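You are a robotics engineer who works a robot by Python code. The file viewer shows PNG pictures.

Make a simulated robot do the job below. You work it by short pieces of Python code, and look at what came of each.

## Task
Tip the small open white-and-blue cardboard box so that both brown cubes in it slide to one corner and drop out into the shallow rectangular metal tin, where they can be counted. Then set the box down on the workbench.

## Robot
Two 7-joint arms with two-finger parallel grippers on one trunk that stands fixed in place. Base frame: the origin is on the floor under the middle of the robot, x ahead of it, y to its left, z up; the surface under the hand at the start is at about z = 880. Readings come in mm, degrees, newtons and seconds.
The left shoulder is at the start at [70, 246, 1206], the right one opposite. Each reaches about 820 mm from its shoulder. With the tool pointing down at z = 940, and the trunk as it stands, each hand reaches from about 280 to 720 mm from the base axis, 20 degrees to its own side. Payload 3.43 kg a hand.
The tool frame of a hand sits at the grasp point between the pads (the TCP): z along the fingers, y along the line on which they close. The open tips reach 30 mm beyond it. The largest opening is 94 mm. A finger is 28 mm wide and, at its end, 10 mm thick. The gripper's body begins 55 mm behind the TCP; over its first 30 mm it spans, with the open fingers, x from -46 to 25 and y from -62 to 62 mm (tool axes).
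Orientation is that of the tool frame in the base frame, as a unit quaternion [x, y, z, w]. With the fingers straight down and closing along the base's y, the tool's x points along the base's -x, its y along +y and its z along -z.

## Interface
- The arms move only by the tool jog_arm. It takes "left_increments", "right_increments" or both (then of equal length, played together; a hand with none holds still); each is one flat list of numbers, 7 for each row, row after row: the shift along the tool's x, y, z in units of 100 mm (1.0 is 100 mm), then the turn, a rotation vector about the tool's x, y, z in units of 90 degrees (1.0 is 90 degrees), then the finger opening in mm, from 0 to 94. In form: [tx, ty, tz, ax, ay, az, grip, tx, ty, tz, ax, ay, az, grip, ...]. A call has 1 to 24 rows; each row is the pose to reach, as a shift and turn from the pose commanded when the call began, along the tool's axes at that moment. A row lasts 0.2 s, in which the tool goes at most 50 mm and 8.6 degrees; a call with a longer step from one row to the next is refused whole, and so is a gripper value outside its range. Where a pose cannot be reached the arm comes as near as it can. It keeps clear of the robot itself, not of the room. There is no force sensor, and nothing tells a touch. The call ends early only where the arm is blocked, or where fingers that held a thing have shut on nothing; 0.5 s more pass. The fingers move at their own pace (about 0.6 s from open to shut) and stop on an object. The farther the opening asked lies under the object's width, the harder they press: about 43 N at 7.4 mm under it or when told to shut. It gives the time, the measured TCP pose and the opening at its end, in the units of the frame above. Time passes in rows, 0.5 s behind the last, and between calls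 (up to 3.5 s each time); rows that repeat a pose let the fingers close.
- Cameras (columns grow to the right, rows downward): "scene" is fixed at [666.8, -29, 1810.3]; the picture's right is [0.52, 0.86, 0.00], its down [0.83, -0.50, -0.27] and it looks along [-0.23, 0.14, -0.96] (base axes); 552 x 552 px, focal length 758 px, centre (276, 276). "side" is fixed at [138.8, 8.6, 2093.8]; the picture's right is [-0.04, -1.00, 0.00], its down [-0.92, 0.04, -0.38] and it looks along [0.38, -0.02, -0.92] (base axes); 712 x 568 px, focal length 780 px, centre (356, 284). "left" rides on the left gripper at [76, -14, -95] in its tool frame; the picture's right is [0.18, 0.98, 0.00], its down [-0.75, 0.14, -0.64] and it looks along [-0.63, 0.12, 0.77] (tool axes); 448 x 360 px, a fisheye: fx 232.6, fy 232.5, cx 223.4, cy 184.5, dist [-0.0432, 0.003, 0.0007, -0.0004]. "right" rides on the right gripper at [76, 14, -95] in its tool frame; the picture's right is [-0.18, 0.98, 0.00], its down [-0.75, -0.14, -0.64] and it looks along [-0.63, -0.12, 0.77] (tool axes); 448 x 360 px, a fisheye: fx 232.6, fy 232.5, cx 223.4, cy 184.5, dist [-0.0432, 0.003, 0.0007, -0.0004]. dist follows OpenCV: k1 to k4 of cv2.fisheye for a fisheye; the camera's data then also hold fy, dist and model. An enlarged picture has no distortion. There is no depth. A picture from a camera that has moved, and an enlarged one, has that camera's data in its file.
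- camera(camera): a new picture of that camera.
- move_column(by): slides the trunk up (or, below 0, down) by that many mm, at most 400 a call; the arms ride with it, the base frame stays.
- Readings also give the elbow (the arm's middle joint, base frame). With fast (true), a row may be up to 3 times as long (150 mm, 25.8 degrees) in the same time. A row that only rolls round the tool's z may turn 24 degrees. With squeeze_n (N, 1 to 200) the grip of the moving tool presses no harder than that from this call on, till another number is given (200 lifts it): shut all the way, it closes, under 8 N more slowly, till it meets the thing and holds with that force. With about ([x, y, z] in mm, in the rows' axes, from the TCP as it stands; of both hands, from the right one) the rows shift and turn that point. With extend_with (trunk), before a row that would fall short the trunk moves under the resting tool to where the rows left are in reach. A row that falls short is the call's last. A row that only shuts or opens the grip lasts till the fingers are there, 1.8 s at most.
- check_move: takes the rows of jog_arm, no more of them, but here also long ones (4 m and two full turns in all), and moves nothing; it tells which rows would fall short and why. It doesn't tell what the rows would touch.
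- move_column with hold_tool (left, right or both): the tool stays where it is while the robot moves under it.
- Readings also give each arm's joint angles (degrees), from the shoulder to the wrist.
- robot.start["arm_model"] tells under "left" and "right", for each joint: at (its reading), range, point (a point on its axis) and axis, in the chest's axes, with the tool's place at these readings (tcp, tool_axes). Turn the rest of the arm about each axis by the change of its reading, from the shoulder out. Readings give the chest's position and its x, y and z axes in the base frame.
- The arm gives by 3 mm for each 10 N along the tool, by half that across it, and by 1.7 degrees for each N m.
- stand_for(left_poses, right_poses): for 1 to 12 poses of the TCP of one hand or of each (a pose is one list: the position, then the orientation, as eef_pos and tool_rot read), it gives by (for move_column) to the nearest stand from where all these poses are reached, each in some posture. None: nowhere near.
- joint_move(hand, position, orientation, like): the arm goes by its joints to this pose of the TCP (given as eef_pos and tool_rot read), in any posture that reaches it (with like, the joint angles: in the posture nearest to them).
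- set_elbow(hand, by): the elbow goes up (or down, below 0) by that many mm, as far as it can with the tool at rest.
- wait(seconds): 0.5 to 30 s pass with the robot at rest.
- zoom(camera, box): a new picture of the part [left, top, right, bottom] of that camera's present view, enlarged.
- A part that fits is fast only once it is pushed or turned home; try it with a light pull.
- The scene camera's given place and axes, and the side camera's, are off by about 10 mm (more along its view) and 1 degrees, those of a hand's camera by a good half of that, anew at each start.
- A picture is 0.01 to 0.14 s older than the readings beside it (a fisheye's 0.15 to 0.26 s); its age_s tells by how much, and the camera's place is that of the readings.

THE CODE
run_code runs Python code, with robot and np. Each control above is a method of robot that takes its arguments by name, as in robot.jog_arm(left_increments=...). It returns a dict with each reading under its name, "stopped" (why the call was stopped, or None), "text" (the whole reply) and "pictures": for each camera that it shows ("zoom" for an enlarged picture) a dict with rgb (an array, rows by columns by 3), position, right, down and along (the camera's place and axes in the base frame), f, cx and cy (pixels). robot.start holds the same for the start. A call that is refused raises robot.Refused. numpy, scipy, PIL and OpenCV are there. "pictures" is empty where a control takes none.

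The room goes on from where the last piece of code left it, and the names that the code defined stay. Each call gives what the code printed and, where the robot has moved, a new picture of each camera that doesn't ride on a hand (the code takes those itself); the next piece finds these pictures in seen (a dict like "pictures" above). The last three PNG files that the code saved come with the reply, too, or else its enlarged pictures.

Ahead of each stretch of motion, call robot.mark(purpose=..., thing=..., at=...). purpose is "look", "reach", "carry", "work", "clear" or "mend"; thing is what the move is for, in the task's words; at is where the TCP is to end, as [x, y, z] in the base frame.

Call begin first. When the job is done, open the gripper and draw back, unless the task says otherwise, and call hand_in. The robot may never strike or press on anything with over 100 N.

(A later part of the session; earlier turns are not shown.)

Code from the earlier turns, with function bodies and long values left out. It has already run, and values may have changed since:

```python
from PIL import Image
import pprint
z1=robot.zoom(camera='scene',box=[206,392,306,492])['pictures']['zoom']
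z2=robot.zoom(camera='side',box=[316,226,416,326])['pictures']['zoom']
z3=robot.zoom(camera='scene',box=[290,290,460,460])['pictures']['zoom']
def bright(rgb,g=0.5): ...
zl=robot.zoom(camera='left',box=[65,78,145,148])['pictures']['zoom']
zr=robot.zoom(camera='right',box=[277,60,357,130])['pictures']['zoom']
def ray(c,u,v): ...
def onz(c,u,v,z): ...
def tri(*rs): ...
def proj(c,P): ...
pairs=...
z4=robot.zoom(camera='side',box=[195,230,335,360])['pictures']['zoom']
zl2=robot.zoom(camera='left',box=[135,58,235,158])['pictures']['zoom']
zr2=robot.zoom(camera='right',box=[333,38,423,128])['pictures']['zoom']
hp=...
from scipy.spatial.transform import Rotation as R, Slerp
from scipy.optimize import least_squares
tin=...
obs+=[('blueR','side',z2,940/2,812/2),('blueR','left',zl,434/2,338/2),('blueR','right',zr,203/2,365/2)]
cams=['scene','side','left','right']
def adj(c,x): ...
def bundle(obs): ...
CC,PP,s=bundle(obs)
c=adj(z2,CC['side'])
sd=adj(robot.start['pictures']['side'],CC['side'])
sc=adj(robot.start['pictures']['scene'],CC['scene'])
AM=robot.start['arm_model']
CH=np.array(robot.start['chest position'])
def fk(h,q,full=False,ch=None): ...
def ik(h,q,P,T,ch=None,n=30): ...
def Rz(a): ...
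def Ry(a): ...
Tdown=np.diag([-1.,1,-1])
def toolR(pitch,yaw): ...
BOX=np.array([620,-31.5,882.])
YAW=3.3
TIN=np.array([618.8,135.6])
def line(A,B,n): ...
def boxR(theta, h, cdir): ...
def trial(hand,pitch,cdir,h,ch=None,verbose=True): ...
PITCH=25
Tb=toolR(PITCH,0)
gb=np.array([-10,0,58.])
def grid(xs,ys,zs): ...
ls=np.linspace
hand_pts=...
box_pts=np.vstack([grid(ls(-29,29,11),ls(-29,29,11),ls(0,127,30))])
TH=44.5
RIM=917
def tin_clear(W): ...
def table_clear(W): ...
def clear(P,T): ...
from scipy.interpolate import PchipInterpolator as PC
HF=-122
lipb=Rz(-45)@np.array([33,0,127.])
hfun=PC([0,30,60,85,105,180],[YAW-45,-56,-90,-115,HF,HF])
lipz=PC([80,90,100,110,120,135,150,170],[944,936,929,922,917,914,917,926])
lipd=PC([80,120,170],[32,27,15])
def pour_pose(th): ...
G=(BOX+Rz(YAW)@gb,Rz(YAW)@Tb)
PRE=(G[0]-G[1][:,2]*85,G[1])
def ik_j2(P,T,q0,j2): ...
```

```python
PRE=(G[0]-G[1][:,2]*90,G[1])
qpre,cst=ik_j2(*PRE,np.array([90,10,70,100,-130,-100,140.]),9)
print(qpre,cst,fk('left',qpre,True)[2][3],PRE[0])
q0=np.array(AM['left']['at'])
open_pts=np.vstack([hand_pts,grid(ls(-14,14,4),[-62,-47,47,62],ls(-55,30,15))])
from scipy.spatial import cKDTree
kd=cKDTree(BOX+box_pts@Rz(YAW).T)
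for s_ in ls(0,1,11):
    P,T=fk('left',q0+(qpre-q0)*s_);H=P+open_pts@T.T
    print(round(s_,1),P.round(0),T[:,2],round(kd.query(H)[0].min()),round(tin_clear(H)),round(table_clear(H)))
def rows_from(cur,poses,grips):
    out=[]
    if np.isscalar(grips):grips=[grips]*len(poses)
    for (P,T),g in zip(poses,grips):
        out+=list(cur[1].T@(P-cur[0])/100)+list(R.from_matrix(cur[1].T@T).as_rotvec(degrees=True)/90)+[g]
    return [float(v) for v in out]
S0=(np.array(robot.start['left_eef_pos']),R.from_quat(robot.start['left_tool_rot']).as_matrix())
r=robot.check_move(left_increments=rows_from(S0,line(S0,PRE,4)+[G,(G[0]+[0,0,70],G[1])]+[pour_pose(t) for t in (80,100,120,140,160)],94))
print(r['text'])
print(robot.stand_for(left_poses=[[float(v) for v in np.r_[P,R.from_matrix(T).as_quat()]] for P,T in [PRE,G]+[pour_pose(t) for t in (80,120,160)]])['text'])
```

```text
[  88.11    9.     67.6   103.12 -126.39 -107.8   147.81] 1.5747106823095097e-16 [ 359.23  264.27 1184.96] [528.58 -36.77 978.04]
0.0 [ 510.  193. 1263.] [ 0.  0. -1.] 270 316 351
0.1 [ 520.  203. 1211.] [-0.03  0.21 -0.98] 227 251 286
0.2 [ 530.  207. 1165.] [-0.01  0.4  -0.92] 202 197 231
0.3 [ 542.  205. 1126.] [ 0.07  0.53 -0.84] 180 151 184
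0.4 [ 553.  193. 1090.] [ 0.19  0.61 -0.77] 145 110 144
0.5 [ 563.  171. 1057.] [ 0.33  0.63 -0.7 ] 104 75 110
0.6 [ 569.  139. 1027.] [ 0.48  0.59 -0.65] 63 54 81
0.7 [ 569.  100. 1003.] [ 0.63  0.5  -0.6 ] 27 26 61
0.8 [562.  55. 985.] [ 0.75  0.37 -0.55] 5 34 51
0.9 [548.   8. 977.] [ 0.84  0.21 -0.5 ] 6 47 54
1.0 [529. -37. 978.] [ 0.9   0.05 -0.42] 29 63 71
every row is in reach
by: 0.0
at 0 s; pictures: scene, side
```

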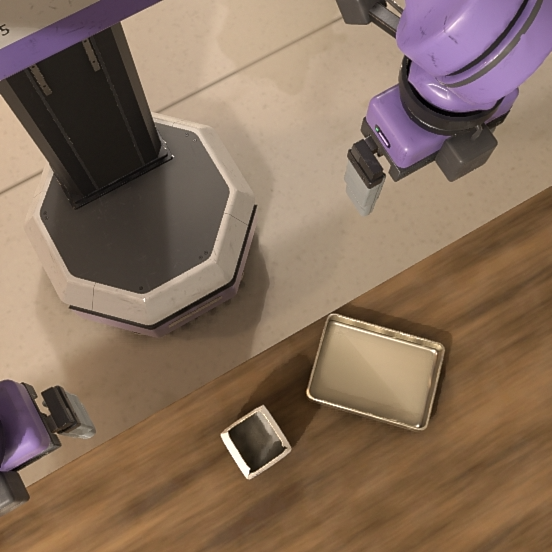

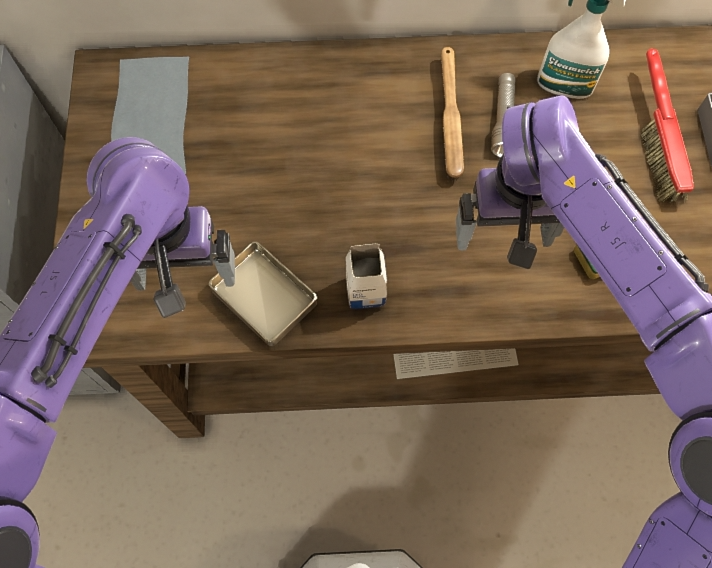

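```python
for pos,pit in (([520,-37,1030],30),([510,-37,1020],30),([505,-37,1010],28),([515,-37,1045],32)):
    PRE=(np.array(pos,float),toolR(pit,YAW))
    qpre,cst=ik_j2(*PRE,np.array([90,10,70,100,-130,-100,140.]),9)
    print(pos,qpre,cst,fk('left',qpre,True)[2][3])
    o=[]
    for s_ in ls(0.5,1,11):
        P,T=fk('left',q0+(qpre-q0)*s_);H=P+open_pts@T.T
        o.append((round(kd.query(H)[0].min()),round(tin_clear(H))))
    print(o)
```

```text
[520, -37, 1030] [ 101.41    9.     67.64  107.79 -111.48 -103.82  146.59] 2.221931346992944e-24 [ 356.25  264.26 1252.19]
[(122, 109), (104, 97), (86, 86), (67, 78), (48, 73), (28, 73), (9, 81), (8, 91), (16, 96), (28, 97), (42, 105)]
[510, -37, 1020] [  99.31    9.     67.81  108.95 -112.19 -106.38  148.55] 2.882327641863554e-23 [ 357.75  264.23 1241.7 ]
[(119, 100), (102, 88), (84, 77), (67, 68), (49, 63), (33, 66), (14, 75), (16, 86), (25, 89), (36, 91), (49, 102)]
[505, -37, 1010] [  95.82    9.     67.96  109.31 -115.35 -110.04  150.68] 6.895599518065399e-23 [ 359.4   264.2  1224.18]
[(113, 90), (95, 78), (77, 66), (63, 56), (52, 51), (35, 55), (16, 66), (19, 77), (28, 80), (40, 85), (53, 97)]
[515, -37, 1045] [ 105.67    9.     67.73  108.96 -106.66 -101.82  145.64] 6.228198760649436e-22 [ 352.01  264.24 1273.38]
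[(124, 120), (108, 108), (90, 99), (71, 91), (52, 88), (32, 90), (13, 97), (17, 107), (26, 111), (39, 112), (54, 119)]
at 0 s; pictures: none, as the robot has not moved
```

```python
for pos,pit,j2 in (([485,-37,1030],30,9),([500,-25,1060],35,11),([505,-10,1075],38,13),([495,-20,1050],34,12)):
    PRE=(np.array(pos,float),toolR(pit,YAW))
    qpre,cst=ik_j2(*PRE,np.array([90,10,70,100,-130,-100,140.]),j2)
    print(pos,qpre,cst,fk('left',qpre,True)[2][3])
    o=[]
    for s_ in ls(0.5,1,11):
        P,T=fk('left',q0+(qpre-q0)*s_);H=P+open_pts@T.T
        o.append((round(kd.query(H)[0].min()),round(tin_clear(H))))
    print(o)
```

```text
[485, -37, 1030] [ 100.36    9.     69.03  113.39 -108.07 -111.84  152.81] 3.225380900553666e-18 [ 356.98  264.   1247.58]
[(119, 99), (102, 87), (88, 77), (76, 71), (61, 70), (44, 76), (33, 88), (38, 98), (48, 102), (61, 108), (75, 121)]
[500, -25, 1060] [ 111.6    11.     67.12  113.32 -100.76  -99.18  145.25] 2.267486179023382e-17 [ 342.85  274.48 1301.62]
[(132, 130), (116, 120), (100, 111), (83, 106), (65, 104), (47, 106), (35, 113), (37, 122), (46, 125), (58, 127), (73, 133)]
[505, -10, 1075] [118.6   13.    64.53 114.34 -96.63 -91.3  140.49] 2.654578846549477e-15 [ 328.57  285.1  1332.56]
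[(138, 147), (124, 137), (109, 130), (94, 125), (77, 122), (62, 123), (51, 127), (48, 134), (55, 137), (65, 137), (77, 140)]
[495, -20, 1050] [ 108.85   12.     67.25  114.93 -103.21 -102.14  147.4 ] 2.0684418946142793e-16 [ 346.6  279.5 1288.3]
[(133, 120), (118, 109), (102, 100), (86, 94), (68, 92), (50, 94), (35, 103), (35, 112), (44, 116), (57, 117), (72, 125)]
at 0 s; pictures: none, as the robot has not moved
```

```python
PRE=(np.array([500,-12,1070.]),toolR(37,YAW))
qpre,cst=ik_j2(*PRE,np.array([90,10,70,100,-130,-100,140.]),19)
print(qpre,cst,fk('left',qpre,True)[2][3])
o=[]
for s_ in ls(0,1,31):
    P,T=fk('left',q0+(qpre-q0)*s_);H=P+open_pts@T.T
    o.append(min(kd.query(H)[0].min(),tin_clear(H)))
print(min(o))
def fl(v):return [float(x) for x in v]
def pose_of(r):return (np.array(r['left_eef_pos']),R.from_quat(r['left_tool_rot']).as_matrix())
if min(o)>35 and cst<1e-8:
    robot.mark(purpose='reach',thing='small open white-and-blue cardboard box',at=fl(G[0].round()))
    r=robot.joint_move(hand='left',position=fl(PRE[0]),orientation=fl(R.from_matrix(PRE[1]).as_quat()),like=fl(qpre))
    print(r['text'])
    c1=robot.camera(camera='left')['pictures']['left']
    Image.fromarray(c1['rgb']).resize((896,720),Image.BICUBIC).save('a.png')
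```

```text
[  94.69   19.     82.64  115.12 -103.22 -113.55  138.52] 6.765255534889588e-22 [ 352.2   312.51 1225.18]
48.09372352899422
time_s: 2.7
left_eef_pos: [499.3, -12.4, 1069.5]
left_tool_rot: [-0.026, 0.895, 0.012, 0.445]
left_opening: 94.0
left_joint angles: [99.9, 18.2, 78.6, 115.1, -101.6, -109.5, 139.7]
left_elbow: [350.9, 307.6, 1251.7]
right_eef_pos: [553.5, -194.5, 1242.3]
right_tool_rot: [0.0, 1.0, 0.001, 0.0]
right_opening: 94.0
right_joint angles: [147.4, 17.8, 33.3, 73.3, 116.5, 104.2, 171.7]
right_elbow: [242.9, -319.5, 1430.2]
trunk travel left (down, up): [-786.0, 54.0]
chest position: [-0.3, -0.2, 1205.7]
chest axes: [[1.0, 0.0, -0.0002], [0.0, 1.0, 0.0], [0.0002, 0.0, 1.0]]
at 3 s; pictures: scene, side, a.png
```

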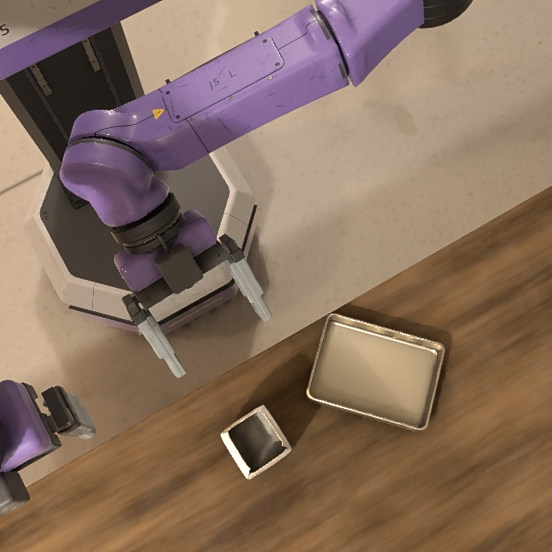

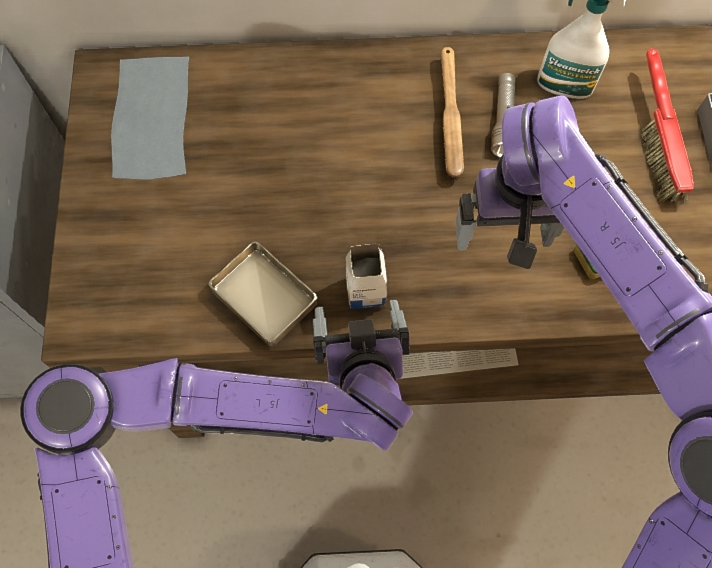

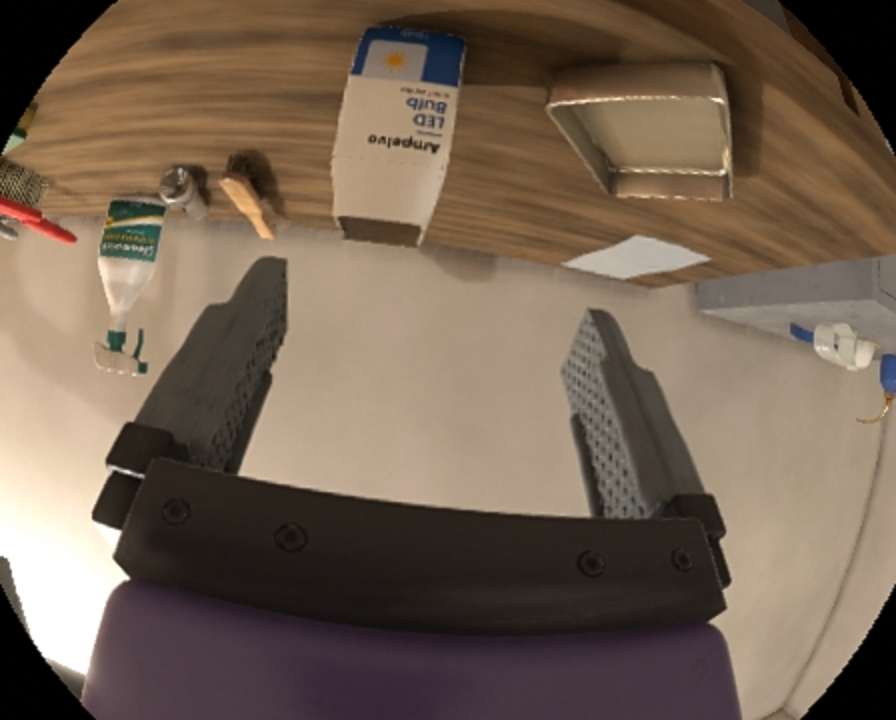

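```python
zl3=robot.zoom(camera='left',box=[135,5,265,135])['pictures']['zoom']
zl4=robot.zoom(camera='left',box=[262,10,378,120])['pictures']['zoom']
zs=robot.zoom(camera='scene',box=[80,180,290,390])['pictures']['zoom']
Image.fromarray(bright(zl3['rgb'],0.8)).resize((896,896),Image.BICUBIC).save('a.png')
Image.fromarray(bright(zl4['rgb'],0.8)).resize((896,896),Image.BICUBIC).save('b.png')
Image.fromarray(zs['rgb']).save('c.png')
print(zl3['rgb'].shape,zl4['rgb'].shape)
```

```text
(448, 448, 3) (448, 448, 3)
at 3 s; pictures: a.png, b.png, c.png
```

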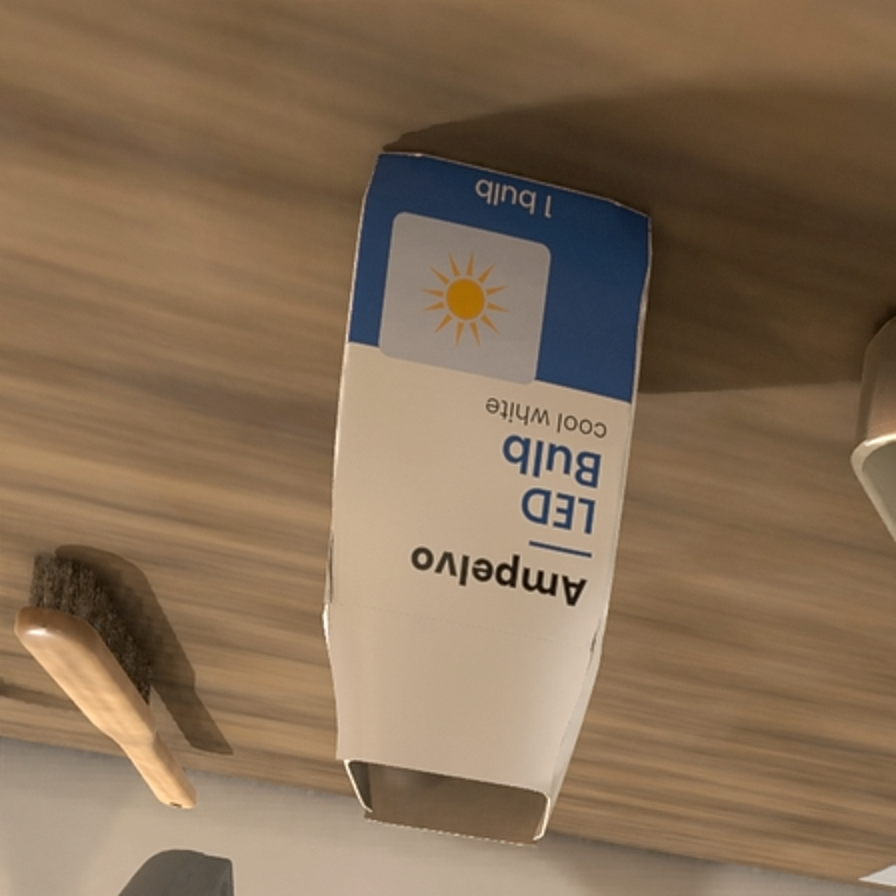

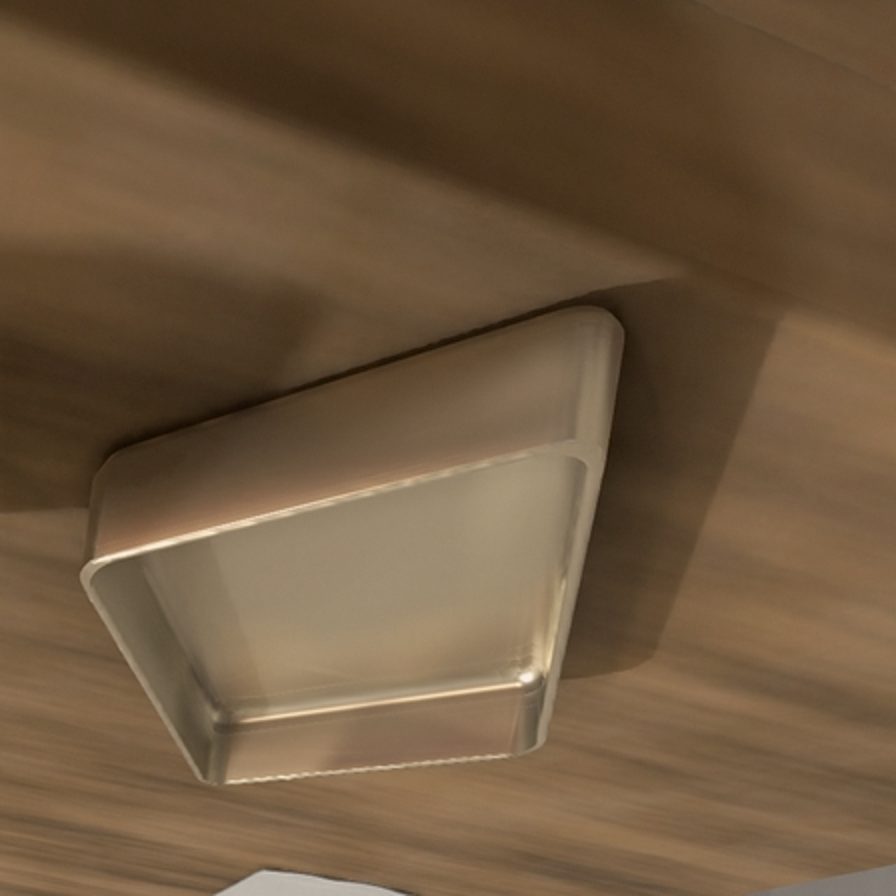

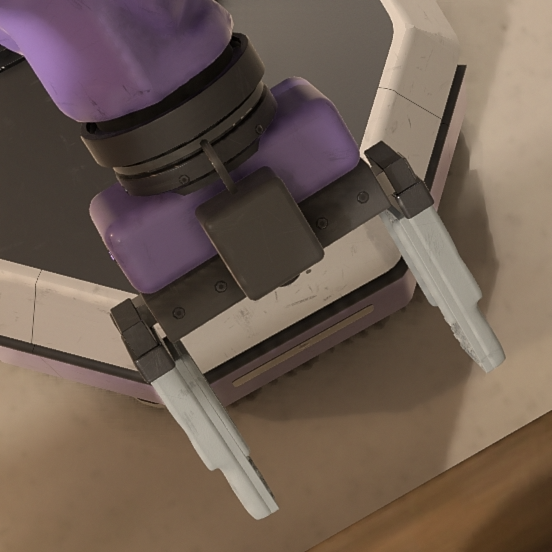

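```python
new={'sun':(466,299),'1b':(548,207),'blueL':(631,403),'blueR':(348,342),'near-left shoulder':(594,645),'near-right shoulder':(328,603),'near flap left':(551,794),'near flap right':(337,758),'far flap left':(536,843),'far flap right':(364,817)}
obs2=obs+[(k,'left',zl3,u/2,v/2) for k,(u,v) in new.items()]
new={'tin near':(590,452),'tin right':(86,572),'tin far':(209,782),'tin left':(539,747)}
obs2+=[(k,'left',zl4,u/2,v/2) for k,(u,v) in new.items()]
CC,PP,s=bundle(obs2)
print(s.cost);pprint.pprint(CC);pprint.pprint(PP)
c=adj(zl3,CC['left'])
for u,v in ((420,153),(612,200),(380,154),(650,218)):
    p,d=ray(c,u/2,v/2)
    print([ (p+d*(x-p[0])/d[0]) for x in (590,593,596)])
c=adj(zl4,CC['left'])
p,d=ray(c,612/2,311/2);print([ (p+d*(x-p[0])/d[0]) for x in (530,533,536)])
```

```text
70.58471588966546
{'left': array([ 5.5 , -1.58, -7.79, -0.12, -0.9 , -0.24]),
 'right': array([-3.2 ,  2.49, -4.19, -0.33, -0.8 ,  0.36]),
 'scene': array([ -6.02,   4.97, -32.63,   0.01,  -0.13,   0.11]),
 'side': array([ -5.06,   0.29, -13.2 ,  -0.14,   0.65,   0.58])}
{'1b': array([591.08, -33.56, 890.23]),
 'blob': array([632.86, -47.26, 955.11]),
 'blueL': array([591.12, -11.24, 923.59]),
 'blueR': array([592.98, -69.61, 924.76]),
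 'far flap left': array([ 647.57,  -14.  , 1006.49]),
 'far flap right': array([ 649.96,  -59.64, 1007.71]),
 'far right sh': array([651.44, -65.94, 972.9 ]),
 'far-left shoulder': array([648.2 ,  -8.53, 974.89]),
 'near flap left': array([ 597.89,  -16.07, 1005.83]),
 'near flap right': array([ 599.28,  -61.65, 1006.67]),
 'near-left shoulder': array([591.75, -11.33, 974.18]),
 'near-right shoulder': array([594.53, -67.38, 975.87]),
 'streak end': array([639.04, -40.76, 958.81]),
 'sun': array([591.38, -47.89, 911.83]),
 'tin far': array([710.34, 143.61, 910.78]),
 'tin left': array([638.48, 219.59, 909.89]),
 'tin near': array([533.25, 121.36, 911.28]),
 'tin right': array([606.01,  44.52, 912.29])}
[array([590.  , -60.86, 887.36]), array([593.  , -61.28, 884.93]), array([596.  , -61.71, 882.5 ])]
[array([590.  , -21.46, 885.5 ]), array([593.  , -21.35, 883.05]), array([596.  , -21.23, 880.59])]
[array([590.  , -68.49, 889.75]), array([593.  , -69.02, 887.35]), array([596.  , -69.54, 884.96])]
[array([590.  , -13.11, 886.82]), array([593.  , -12.87, 884.38]), array([596.  , -12.64, 881.95])]
[array([530.  , 117.21, 887.94]), array([533.  , 119.99, 884.6 ]), array([536.  , 122.77, 881.27])]
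at 3 s; pictures: none, as the robot has not moved
```

```python
for z in (c1,zl3,zl4):print({k:(v if k!='rgb' else v.shape) for k,v in z.items()})
for n,(u,v),x in (('blueL',(631,403),590.5),('blueR',(348,342),593),('nfl',(551,794),597),('nfr',(337,758),599)):
    p,d=ray(zl3,u/2,v/2);print(n,p+d*(x-p[0])/d[0])
import cv2
cur=pose_of(r)
zsd=robot.zoom(camera='side',box=[290,235,440,385])['pictures']['zoom']
zf=robot.zoom(camera='left',box=[110,100,330,240])['pictures']['zoom']
def overlay(z,pts,name,sc=2):
    im=cv2.resize(z['rgb'],None,fx=sc,fy=sc,interpolation=cv2.INTER_CUBIC)
    for P in pts:
        u,v=proj(z,P)*sc;cv2.circle(im,(int(round(u)),int(round(v))),3,(255,0,0),-1)
    Image.fromarray(im).save(name)
tips=[cur[0]+cur[1]@np.array([x,y,z]) for x,z in ((0,30),(-14,0),(14,0)) for y in (-47,47)]
overlay(zs,tips,'a.png');overlay(zsd,tips,'b.png');overlay(zf,tips,'c.png')
print([proj(z,tips[i])*2 for z in (zs,zsd,zf) for i in (0,1)])
```

```text
{'position': array([ 379.6,  -33.9, 1067.2]), 'right': array([-0.17,  0.97, -0.15]), 'down': array([-0.06,  0.14,  0.99]), 'along': array([0.98, 0.18, 0.04]), 'f': 232.6, 'cx': 223.4, 'cy': 184.5, 'fy': 232.5, 'dist': array([-0.04,  0.  ,  0.  , -0.  ]), 'model': 'fisheye', 'age_s': 0.222, 'rgb': (360, 448, 3)}
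{'position': array([ 379.6,  -33.9, 1067.2]), 'right': array([-0.17,  0.97, -0.15]), 'down': array([-0.06,  0.14,  0.99]), 'along': array([0.98, 0.18, 0.04]), 'f': 504.4, 'cx': 300.7, 'cy': 557.4, 'age_s': 0.222, 'rgb': (448, 448, 3)}
{'position': array([ 379.6,  -33.9, 1067.2]), 'right': array([-0.17,  0.97, -0.15]), 'down': array([-0.06,  0.14,  0.99]), 'along': array([0.98, 0.18, 0.04]), 'f': 443.4, 'cx': -69.7, 'cy': 575.9, 'age_s': 0.222, 'rgb': (448, 448, 3)}
blueL [590.5  -12.02 930.55]
blueR [593.   -68.77 931.89]
nfl [ 597.    -16.11 1009.55]
nfr [ 599.    -60.81 1010.32]
[array([ 517.97, 1030.11]), array([927.04, 756.99]), array([906.14, 580.94]), array([408.49, 628.84]), array([195.76, 345.56]), array([717.01, 429.77])]
at 3 s; pictures: a.png, b.png, c.png
```

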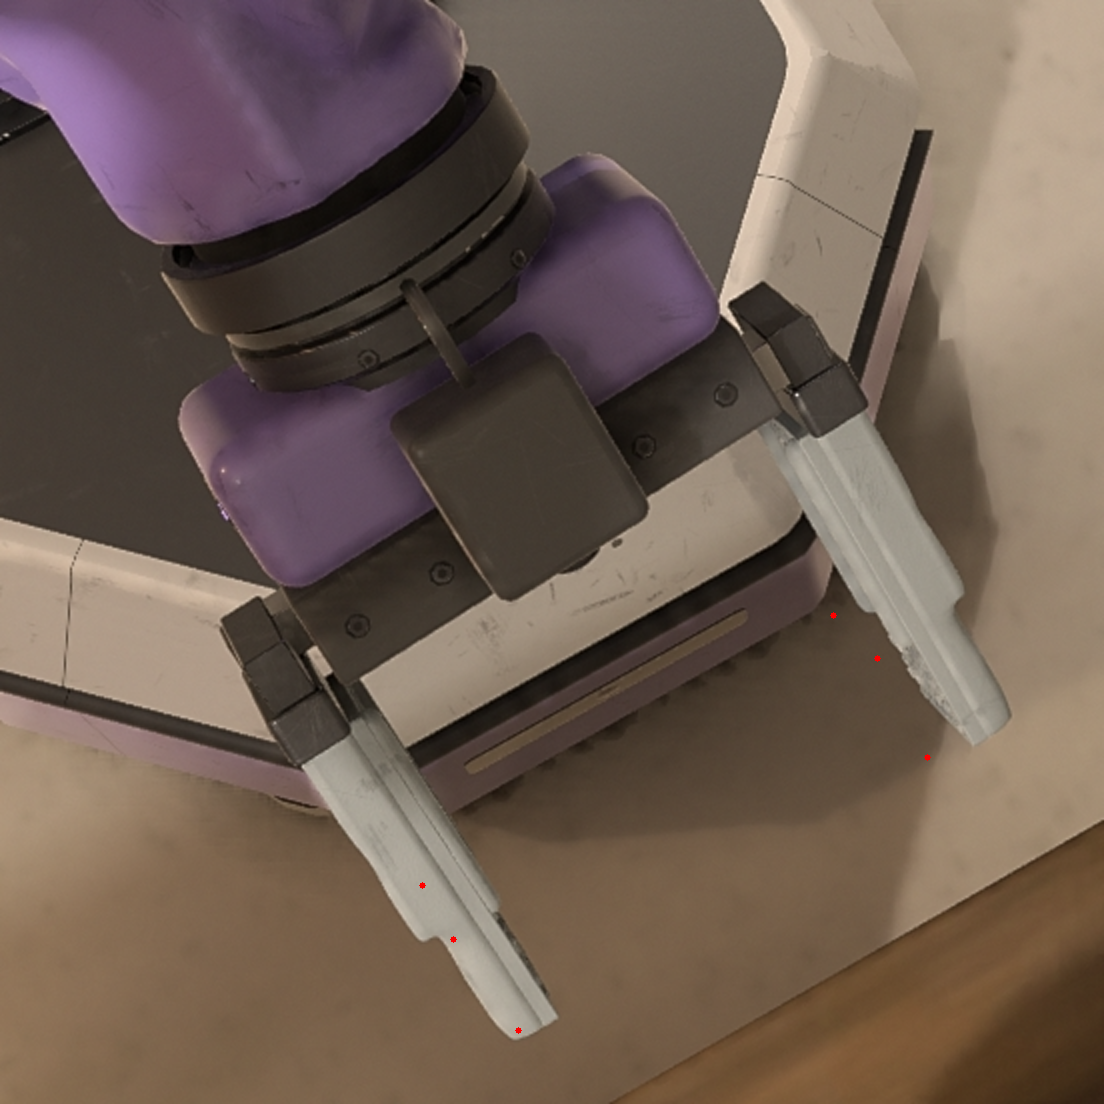

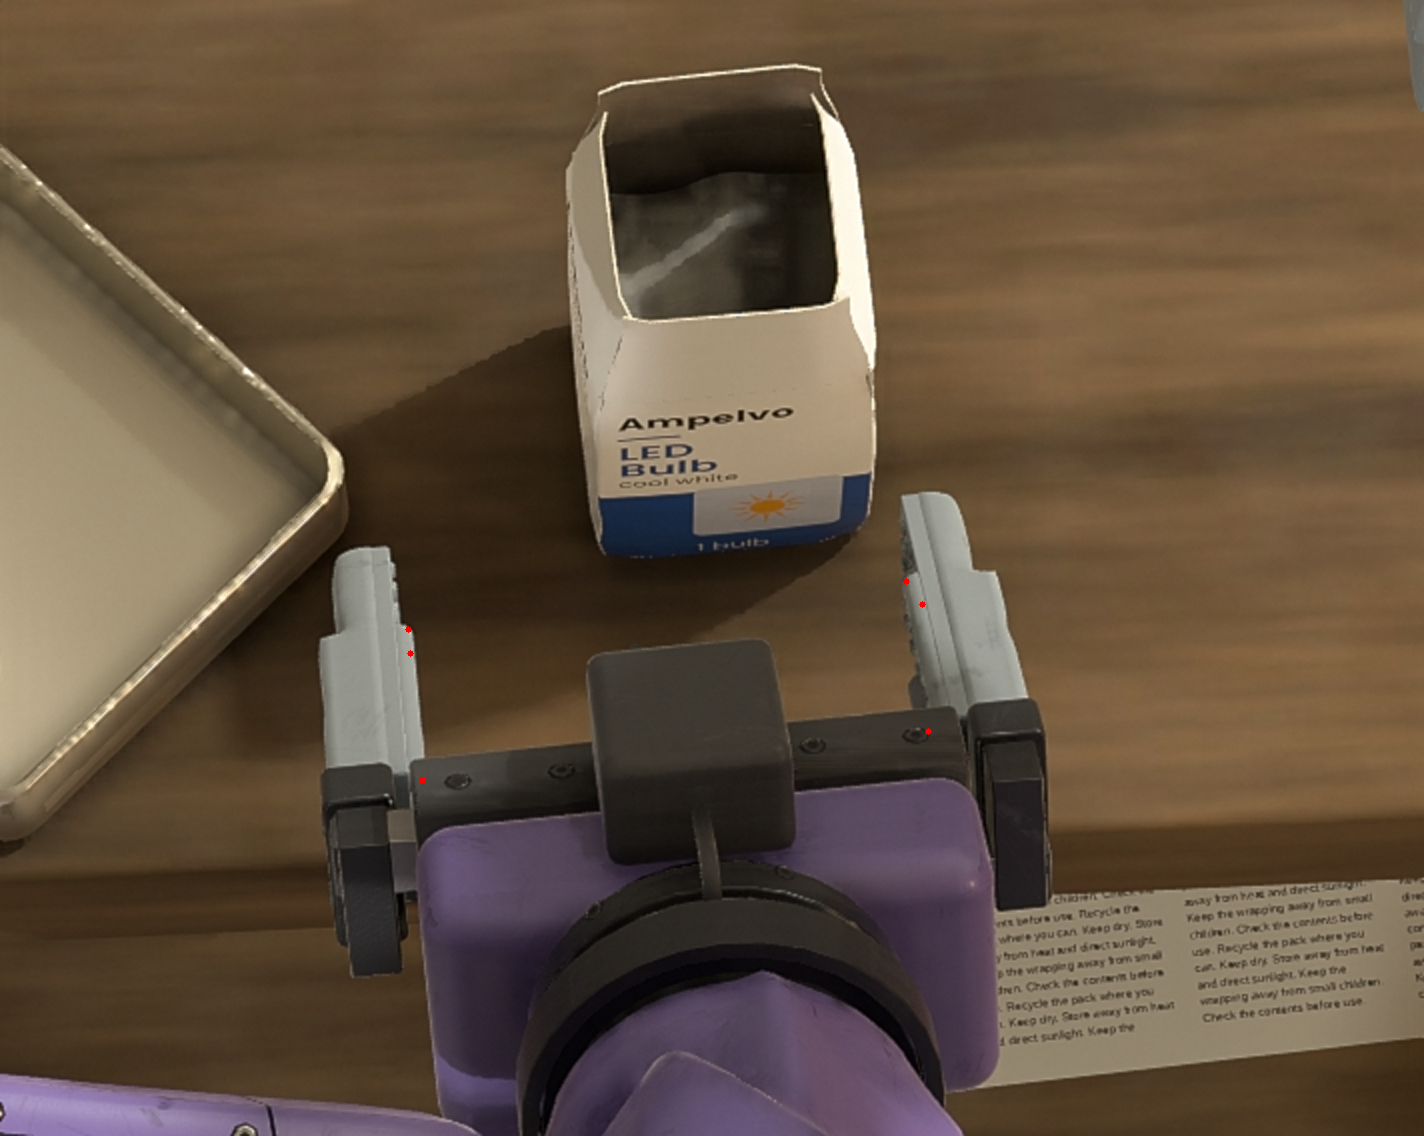

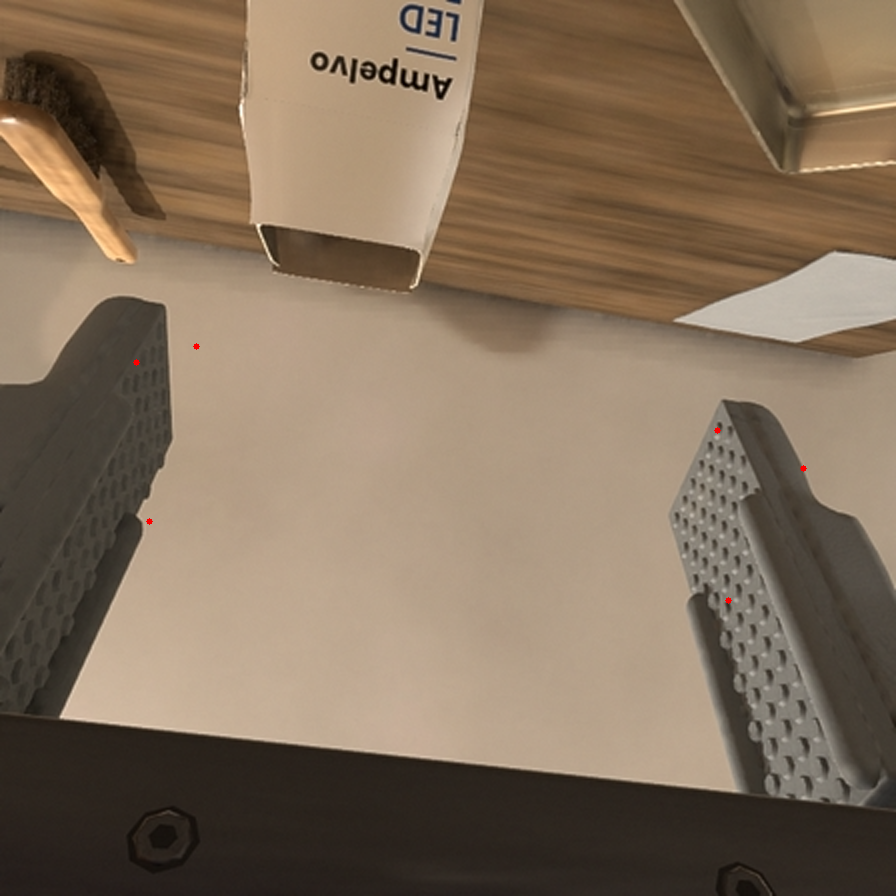

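```python
fobs=[('scene',zs,0,-1,557,1019),('scene',zs,0,1,974,745),('side',zsd,0,-1,902,495),('side',zsd,0,1,388,547),
('left',zf,0,-1,172,437),('left',zf,0,1,669,516),('left',zf,1,-1,164,305),('left',zf,1,1,724,400)]
def bundle2(obs,sp=1.0,sa=0.25):
    names=sorted(set(o[0] for o in obs))
    P0=np.array([PP[n] for n in names])
    sig=np.array([[7,7,14,.7,.7,.7]]*2+[[4,4,6,.45,.45,.45]]*2+[[sp]*3+[sa]*3])
    f0=np.array([-12,29,12,29,47]);fs=np.array([2,2,2,2,1])
    def res(x):
        C=x[:30].reshape(5,6);F=x[30:35];P=x[35:].reshape(-1,3);r=[(C/sig).ravel(),(F-f0)/fs]
        for n,cn,c,u,v in obs:
            cc=C[cams.index(cn)]+(C[4] if (c is zl or c is zl2) else 0)
            p,d=ray(adj(c,cc),u,v)
            r.append(np.cross(P[names.index(n)]-p,d)/(1.5 if ('tin' in n or 'sh' in n) else 0.6))
        for cn,c,k,sg,u,v in fobs:
            p,d=ray(adj(c,C[cams.index(cn)]),u/2,v/2)
            r.append(np.cross(cur[0]+cur[1]@np.array([F[2*k],sg*F[4],F[2*k+1]])-p,d)/0.7)
        return np.concatenate(r)
    s=least_squares(res,np.r_[np.zeros(30),f0,P0.ravel()])
    return dict(zip(cams+['l0'],s.x[:30].reshape(5,6))),dict(zip(names,s.x[35:].reshape(-1,3))),s
CC,PP,s=bundle2(obs2,1.5,0.3)
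print(s.cost,s.x[30:35]);pprint.pprint(CC);pprint.pprint(PP)
print('sh',np.mean([PP[k] for k in PP if 'sh' in k],0),'flap',np.mean([PP[k] for k in PP if 'flap' in k],0),'tin',np.mean([PP[k] for k in PP if 'tin' in k],0))
```

```text
32.02896091469222 [-14.18  28.54  12.71  28.36  47.93]
{'l0': array([-1.36, -0.01,  0.21, -0.02, -0.54, -0.56]),
 'left': array([ 4.61, -3.72, -2.09, -0.04,  0.07,  0.37]),
 'right': array([ 1.41,  0.09,  2.55, -0.1 , -0.37,  0.31]),
 'scene': array([  1.77,   3.05, -20.8 ,  -0.08,  -0.44,  -0.09]),
 'side': array([-12.47,   5.08,   3.33,   0.04,   0.78,   0.36])}
{'1b': array([590.73, -28.46, 891.16]),
 'blob': array([632.33, -42.04, 954.5 ]),
 'blueL': array([590.72,  -6.66, 923.92]),
 'blueR': array([592.85, -64.  , 924.83]),
 'far flap left': array([ 646.68,   -9.21, 1004.78]),
 'far flap right': array([ 649.3 ,  -54.14, 1005.67]),
 'far right sh': array([650.78, -60.38, 971.51]),
 'far-left shoulder': array([647.21,  -3.73, 973.92]),
 'near flap left': array([ 597.62,  -11.59, 1004.4 ]),
 'near flap right': array([ 599.21,  -56.43, 1004.95]),
 'near-left shoulder': array([591.49,  -6.9 , 973.43]),
 'near-right shoulder': array([594.49, -62.03, 974.82]),
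 'streak end': array([638.41, -35.58, 958.12]),
 'sun': array([591.13, -42.62, 912.28]),
 'tin far': array([707.5 , 146.72, 911.37]),
 'tin left': array([636.15, 221.07, 911.24]),
 'tin near': array([533.2 , 123.66, 912.21]),
 'tin right': array([605.21,  48.33, 912.82])}
sh [620.99 -33.26 973.42] flap [ 623.2   -32.84 1004.95] tin [620.51 134.95 911.91]
at 3 s; pictures: none, as the robot has not moved
```

```python
BOX=np.array([621,-33.3,881.]);YAW=3.0;TIN=np.array([620.5,135.]);RIM=913
gb=np.array([-10,0,56.])
box_pts=np.vstack([grid(ls(-29,29,11),ls(-29,29,11),ls(0,125,30))]);kd=cKDTree(BOX+box_pts@Rz(YAW).T)
G=(BOX+Rz(YAW)@gb,Rz(YAW)@Tb)
def ease(s):return s*s*(3-2*s)
def bez(ps,s):
    ps=[np.array(p,float) for p in ps]
    while len(ps)>1:ps=[a+(b-a)*s for a,b in zip(ps[:-1],ps[1:])]
    return ps[0]
def steps(cur,poses):
    a=[cur]+poses
    return [(round(float(np.linalg.norm(q[0]-p[0])),1),round(float(np.degrees(R.from_matrix(p[1].T@q[1]).magnitude())),1)) for p,q in zip(a[:-1],a[1:])]
sl=Slerp([0,1],R.from_matrix([PRE[1],G[1]]))
ctrl=[PRE[0],[512,-35,1015],G[0]-G[1][:,2]*65,G[0]]
path=[(bez(ctrl,ease(s_)),sl(min(1,ease(s_)*1.2)).as_matrix()) for s_ in ls(0,1,11)[1:]]
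print(steps(PRE,path));print([round(kd.query(P+open_pts@T.T)[0].min()) for P,T in path])
rows=rows_from(PRE,path,94)
ck=robot.check_move(left_increments=rows)['text'];print(ck)
if 'every row is in reach' in ck:
    r=robot.jog_arm(left_increments=rows);print(r['text']);CMD=path[-1]
    print(G[0],R.from_matrix(G[1]).as_quat())
    c2=robot.camera(camera='left')['pictures']['left']
    Image.fromarray(c2['rgb']).resize((896,720),Image.BICUBIC).save('a.png')
    zs2=robot.zoom(camera='scene',box=[166,340,336,510])['pictures']['zoom'];Image.fromarray(zs2['rgb']).save('b.png')
```

```text
[(5.1, 0.4), (13.7, 1.1), (20.0, 1.6), (24.1, 2.0), (26.3, 2.1), (26.7, 2.1), (25.1, 2.0), (21.1, 0.7), (14.6, 0.0), (5.4, 0.0)]
[77, 68, 53, 36, 21, 4, 1, 0, 0, 0]
every row is in reach
time_s: 5.0
left_eef_pos: [608.9, -34.1, 937.5]
left_tool_rot: [-0.021, 0.843, 0.014, 0.537]
left_opening: 94.0
left_joint angles: [87.2, 4.5, 62.0, 84.2, -135.1, -86.7, 139.1]
left_elbow: [361.0, 240.2, 1175.2]
right_eef_pos: [553.5, -194.7, 1242.4]
right_tool_rot: [0.0, 1.0, 0.0, 0.0]
right_opening: 94.0
right_joint angles: [147.4, 17.7, 33.3, 73.1, 116.5, 104.4, 171.6]
right_elbow: [238.9, -320.0, 1429.2]
left joints allow a turn about the tool's z of: [180.0, -60.0]
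trunk travel left (down, up): [-786.0, 54.0]
chest position: [0.4, 0.7, 1204.6]
chest axes: [[1.0, 0.0, -0.0002], [0.0, 1.0, 0.0001], [0.0002, -0.0001, 1.0]]
[611.01 -33.82 937.  ] [-0.02  0.84  0.01  0.54]
at 5 s; pictures: scene, side, a.png, b.png
```

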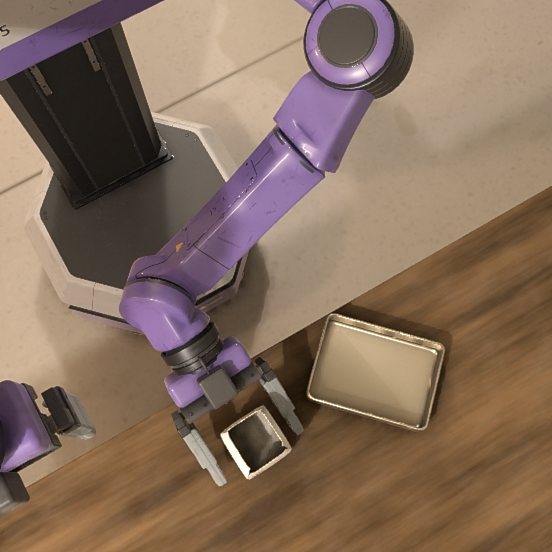

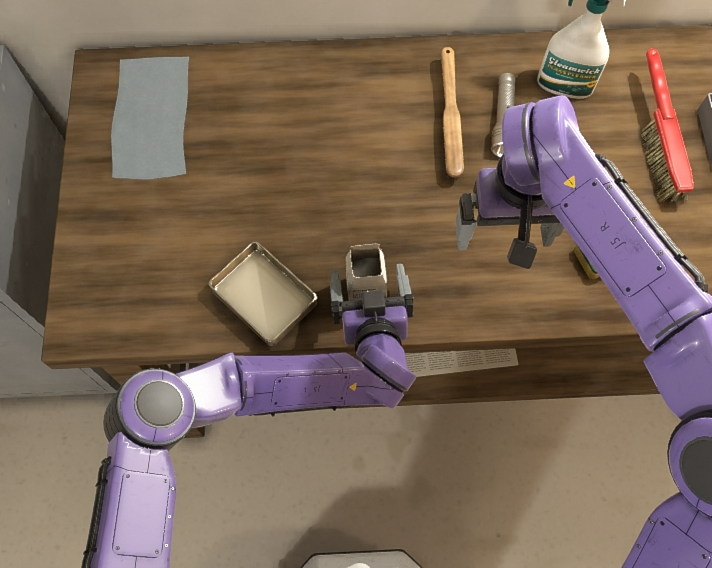

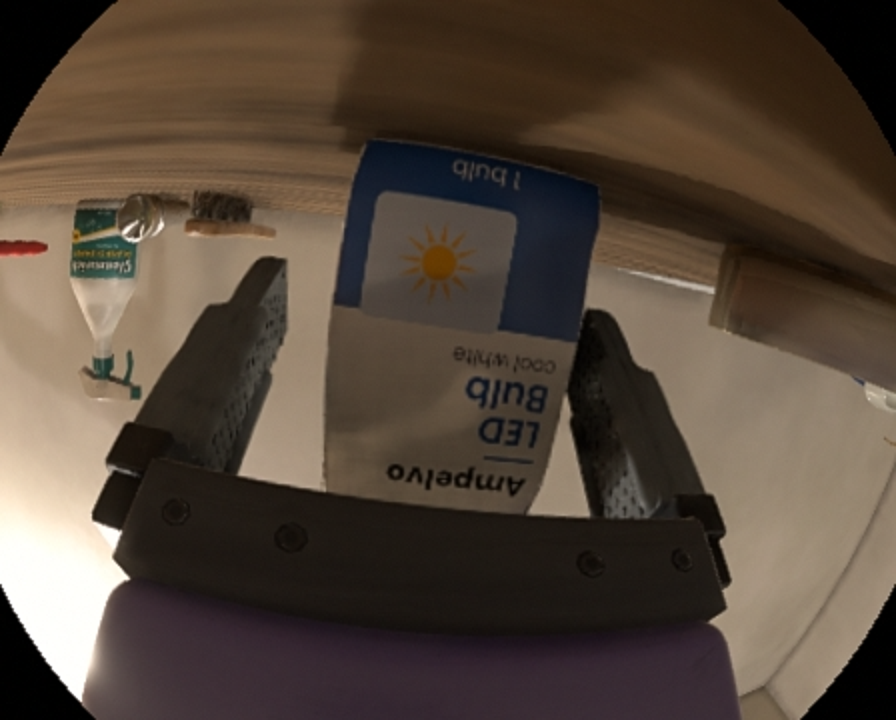

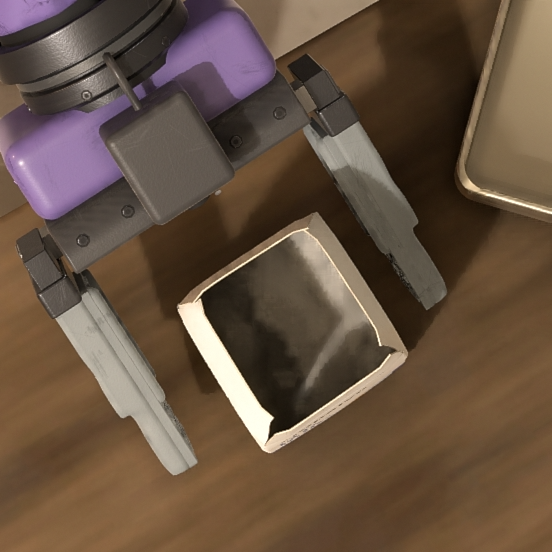

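```python
r=robot.jog_arm(left_increments=[0,0,0,0,0,0,0],squeeze_n=12);print(r['text'])
GM=pose_of(r)
c3=robot.camera(camera='left')['pictures']['left']
Image.fromarray(c3['rgb']).resize((896,720),Image.BICUBIC).save('a.png')
zs2=robot.zoom(camera='scene',box=[166,340,336,510])['pictures']['zoom'];Image.fromarray(zs2['rgb']).save('b.png')
```

```text
time_s: 7.4
left_eef_pos: [610.5, -33.9, 937.7]
left_tool_rot: [-0.02, 0.843, 0.014, 0.538]
left_opening: 65.6
left_joint angles: [87.3, 4.4, 62.0, 84.0, -135.0, -86.5, 138.9]
left_elbow: [361.0, 240.2, 1175.2]
right_eef_pos: [553.4, -194.7, 1242.4]
right_tool_rot: [0.0, 1.0, 0.001, 0.0]
right_opening: 94.0
right_joint angles: [147.4, 17.7, 33.3, 73.1, 116.5, 104.4, 171.5]
right_elbow: [238.9, -320.0, 1429.2]
left joints allow a turn about the tool's z of: [180.0, -60.0]
trunk travel left (down, up): [-786.0, 54.0]
chest position: [0.3, 0.7, 1204.6]
chest axes: [[1.0, 0.0, -0.0001], [0.0, 1.0, 0.0001], [0.0001, -0.0001, 1.0]]
at 7 s; pictures: scene, side, a.png, b.png
```

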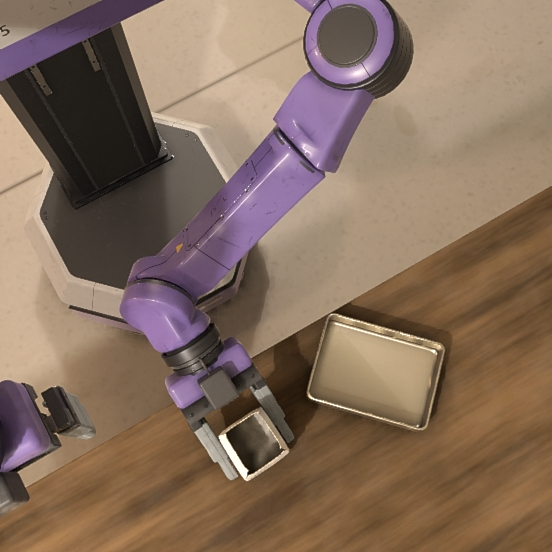

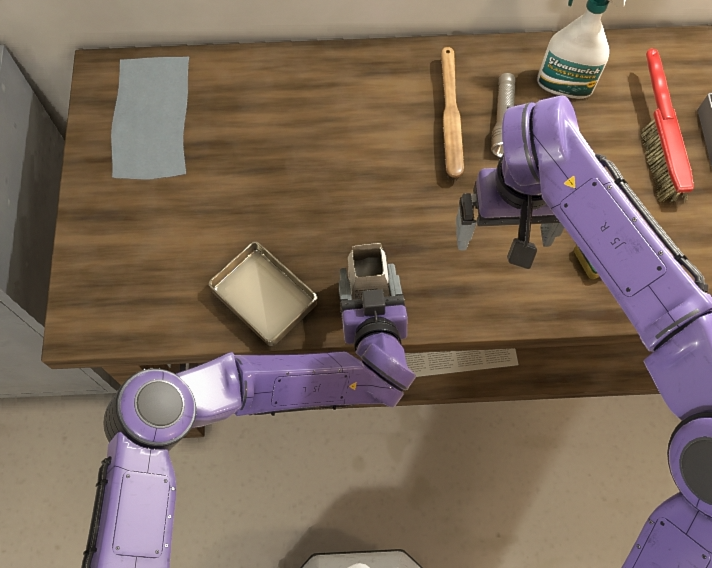

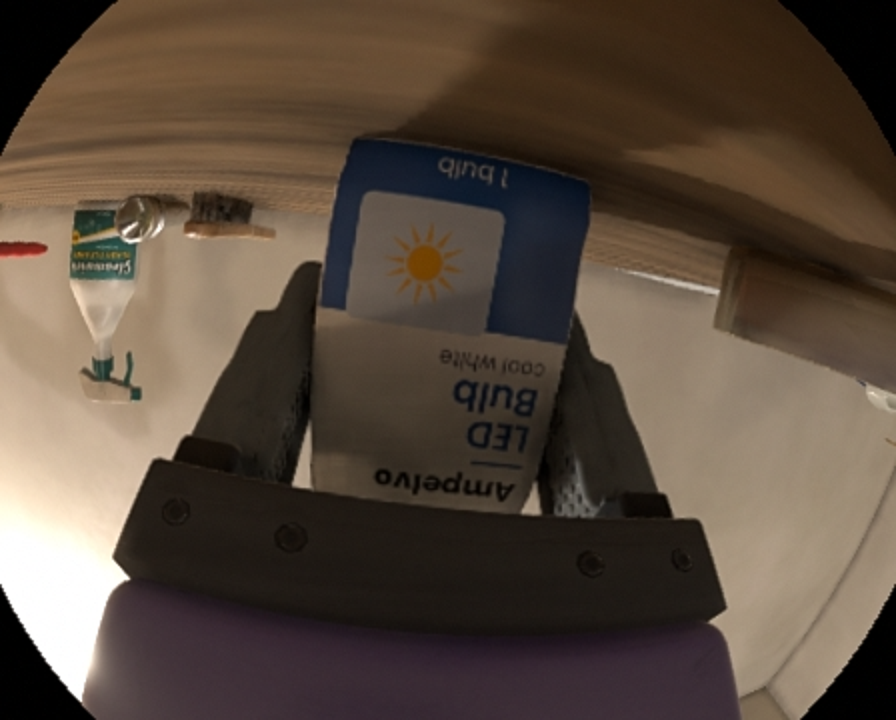

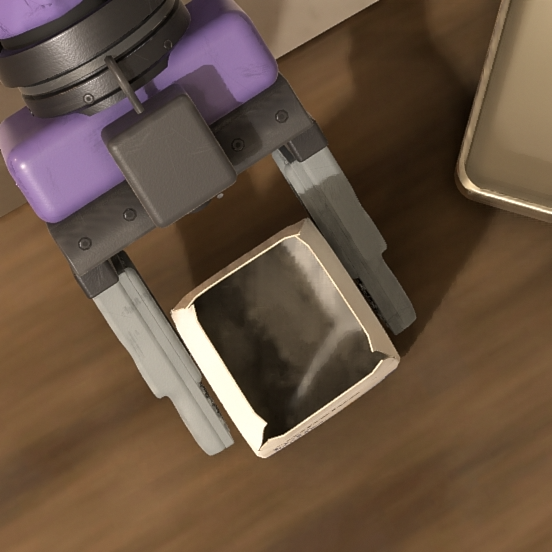

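```python
rr=robot.zoom(camera='scene',box=[195,385,305,495]);print(rr['text'])
Image.fromarray(bright(rr['pictures']['zoom']['rgb'],0.7)).resize((1104,1104),Image.BICUBIC).save('a.png')
zg=robot.zoom(camera='left',box=[115,55,335,275])['pictures']['zoom']
Image.fromarray(bright(zg['rgb'],0.6)).resize((896,896),Image.BICUBIC).save('b.png')
rr=robot.zoom(camera='side',box=[320,232,420,332])
Image.fromarray(bright(rr['pictures']['zoom']['rgb'],0.7)).save('c.png')
```

```text
5.02 times; it has an f, cx and cy of its own
at 7 s; pictures: a.png, b.png, c.png
```

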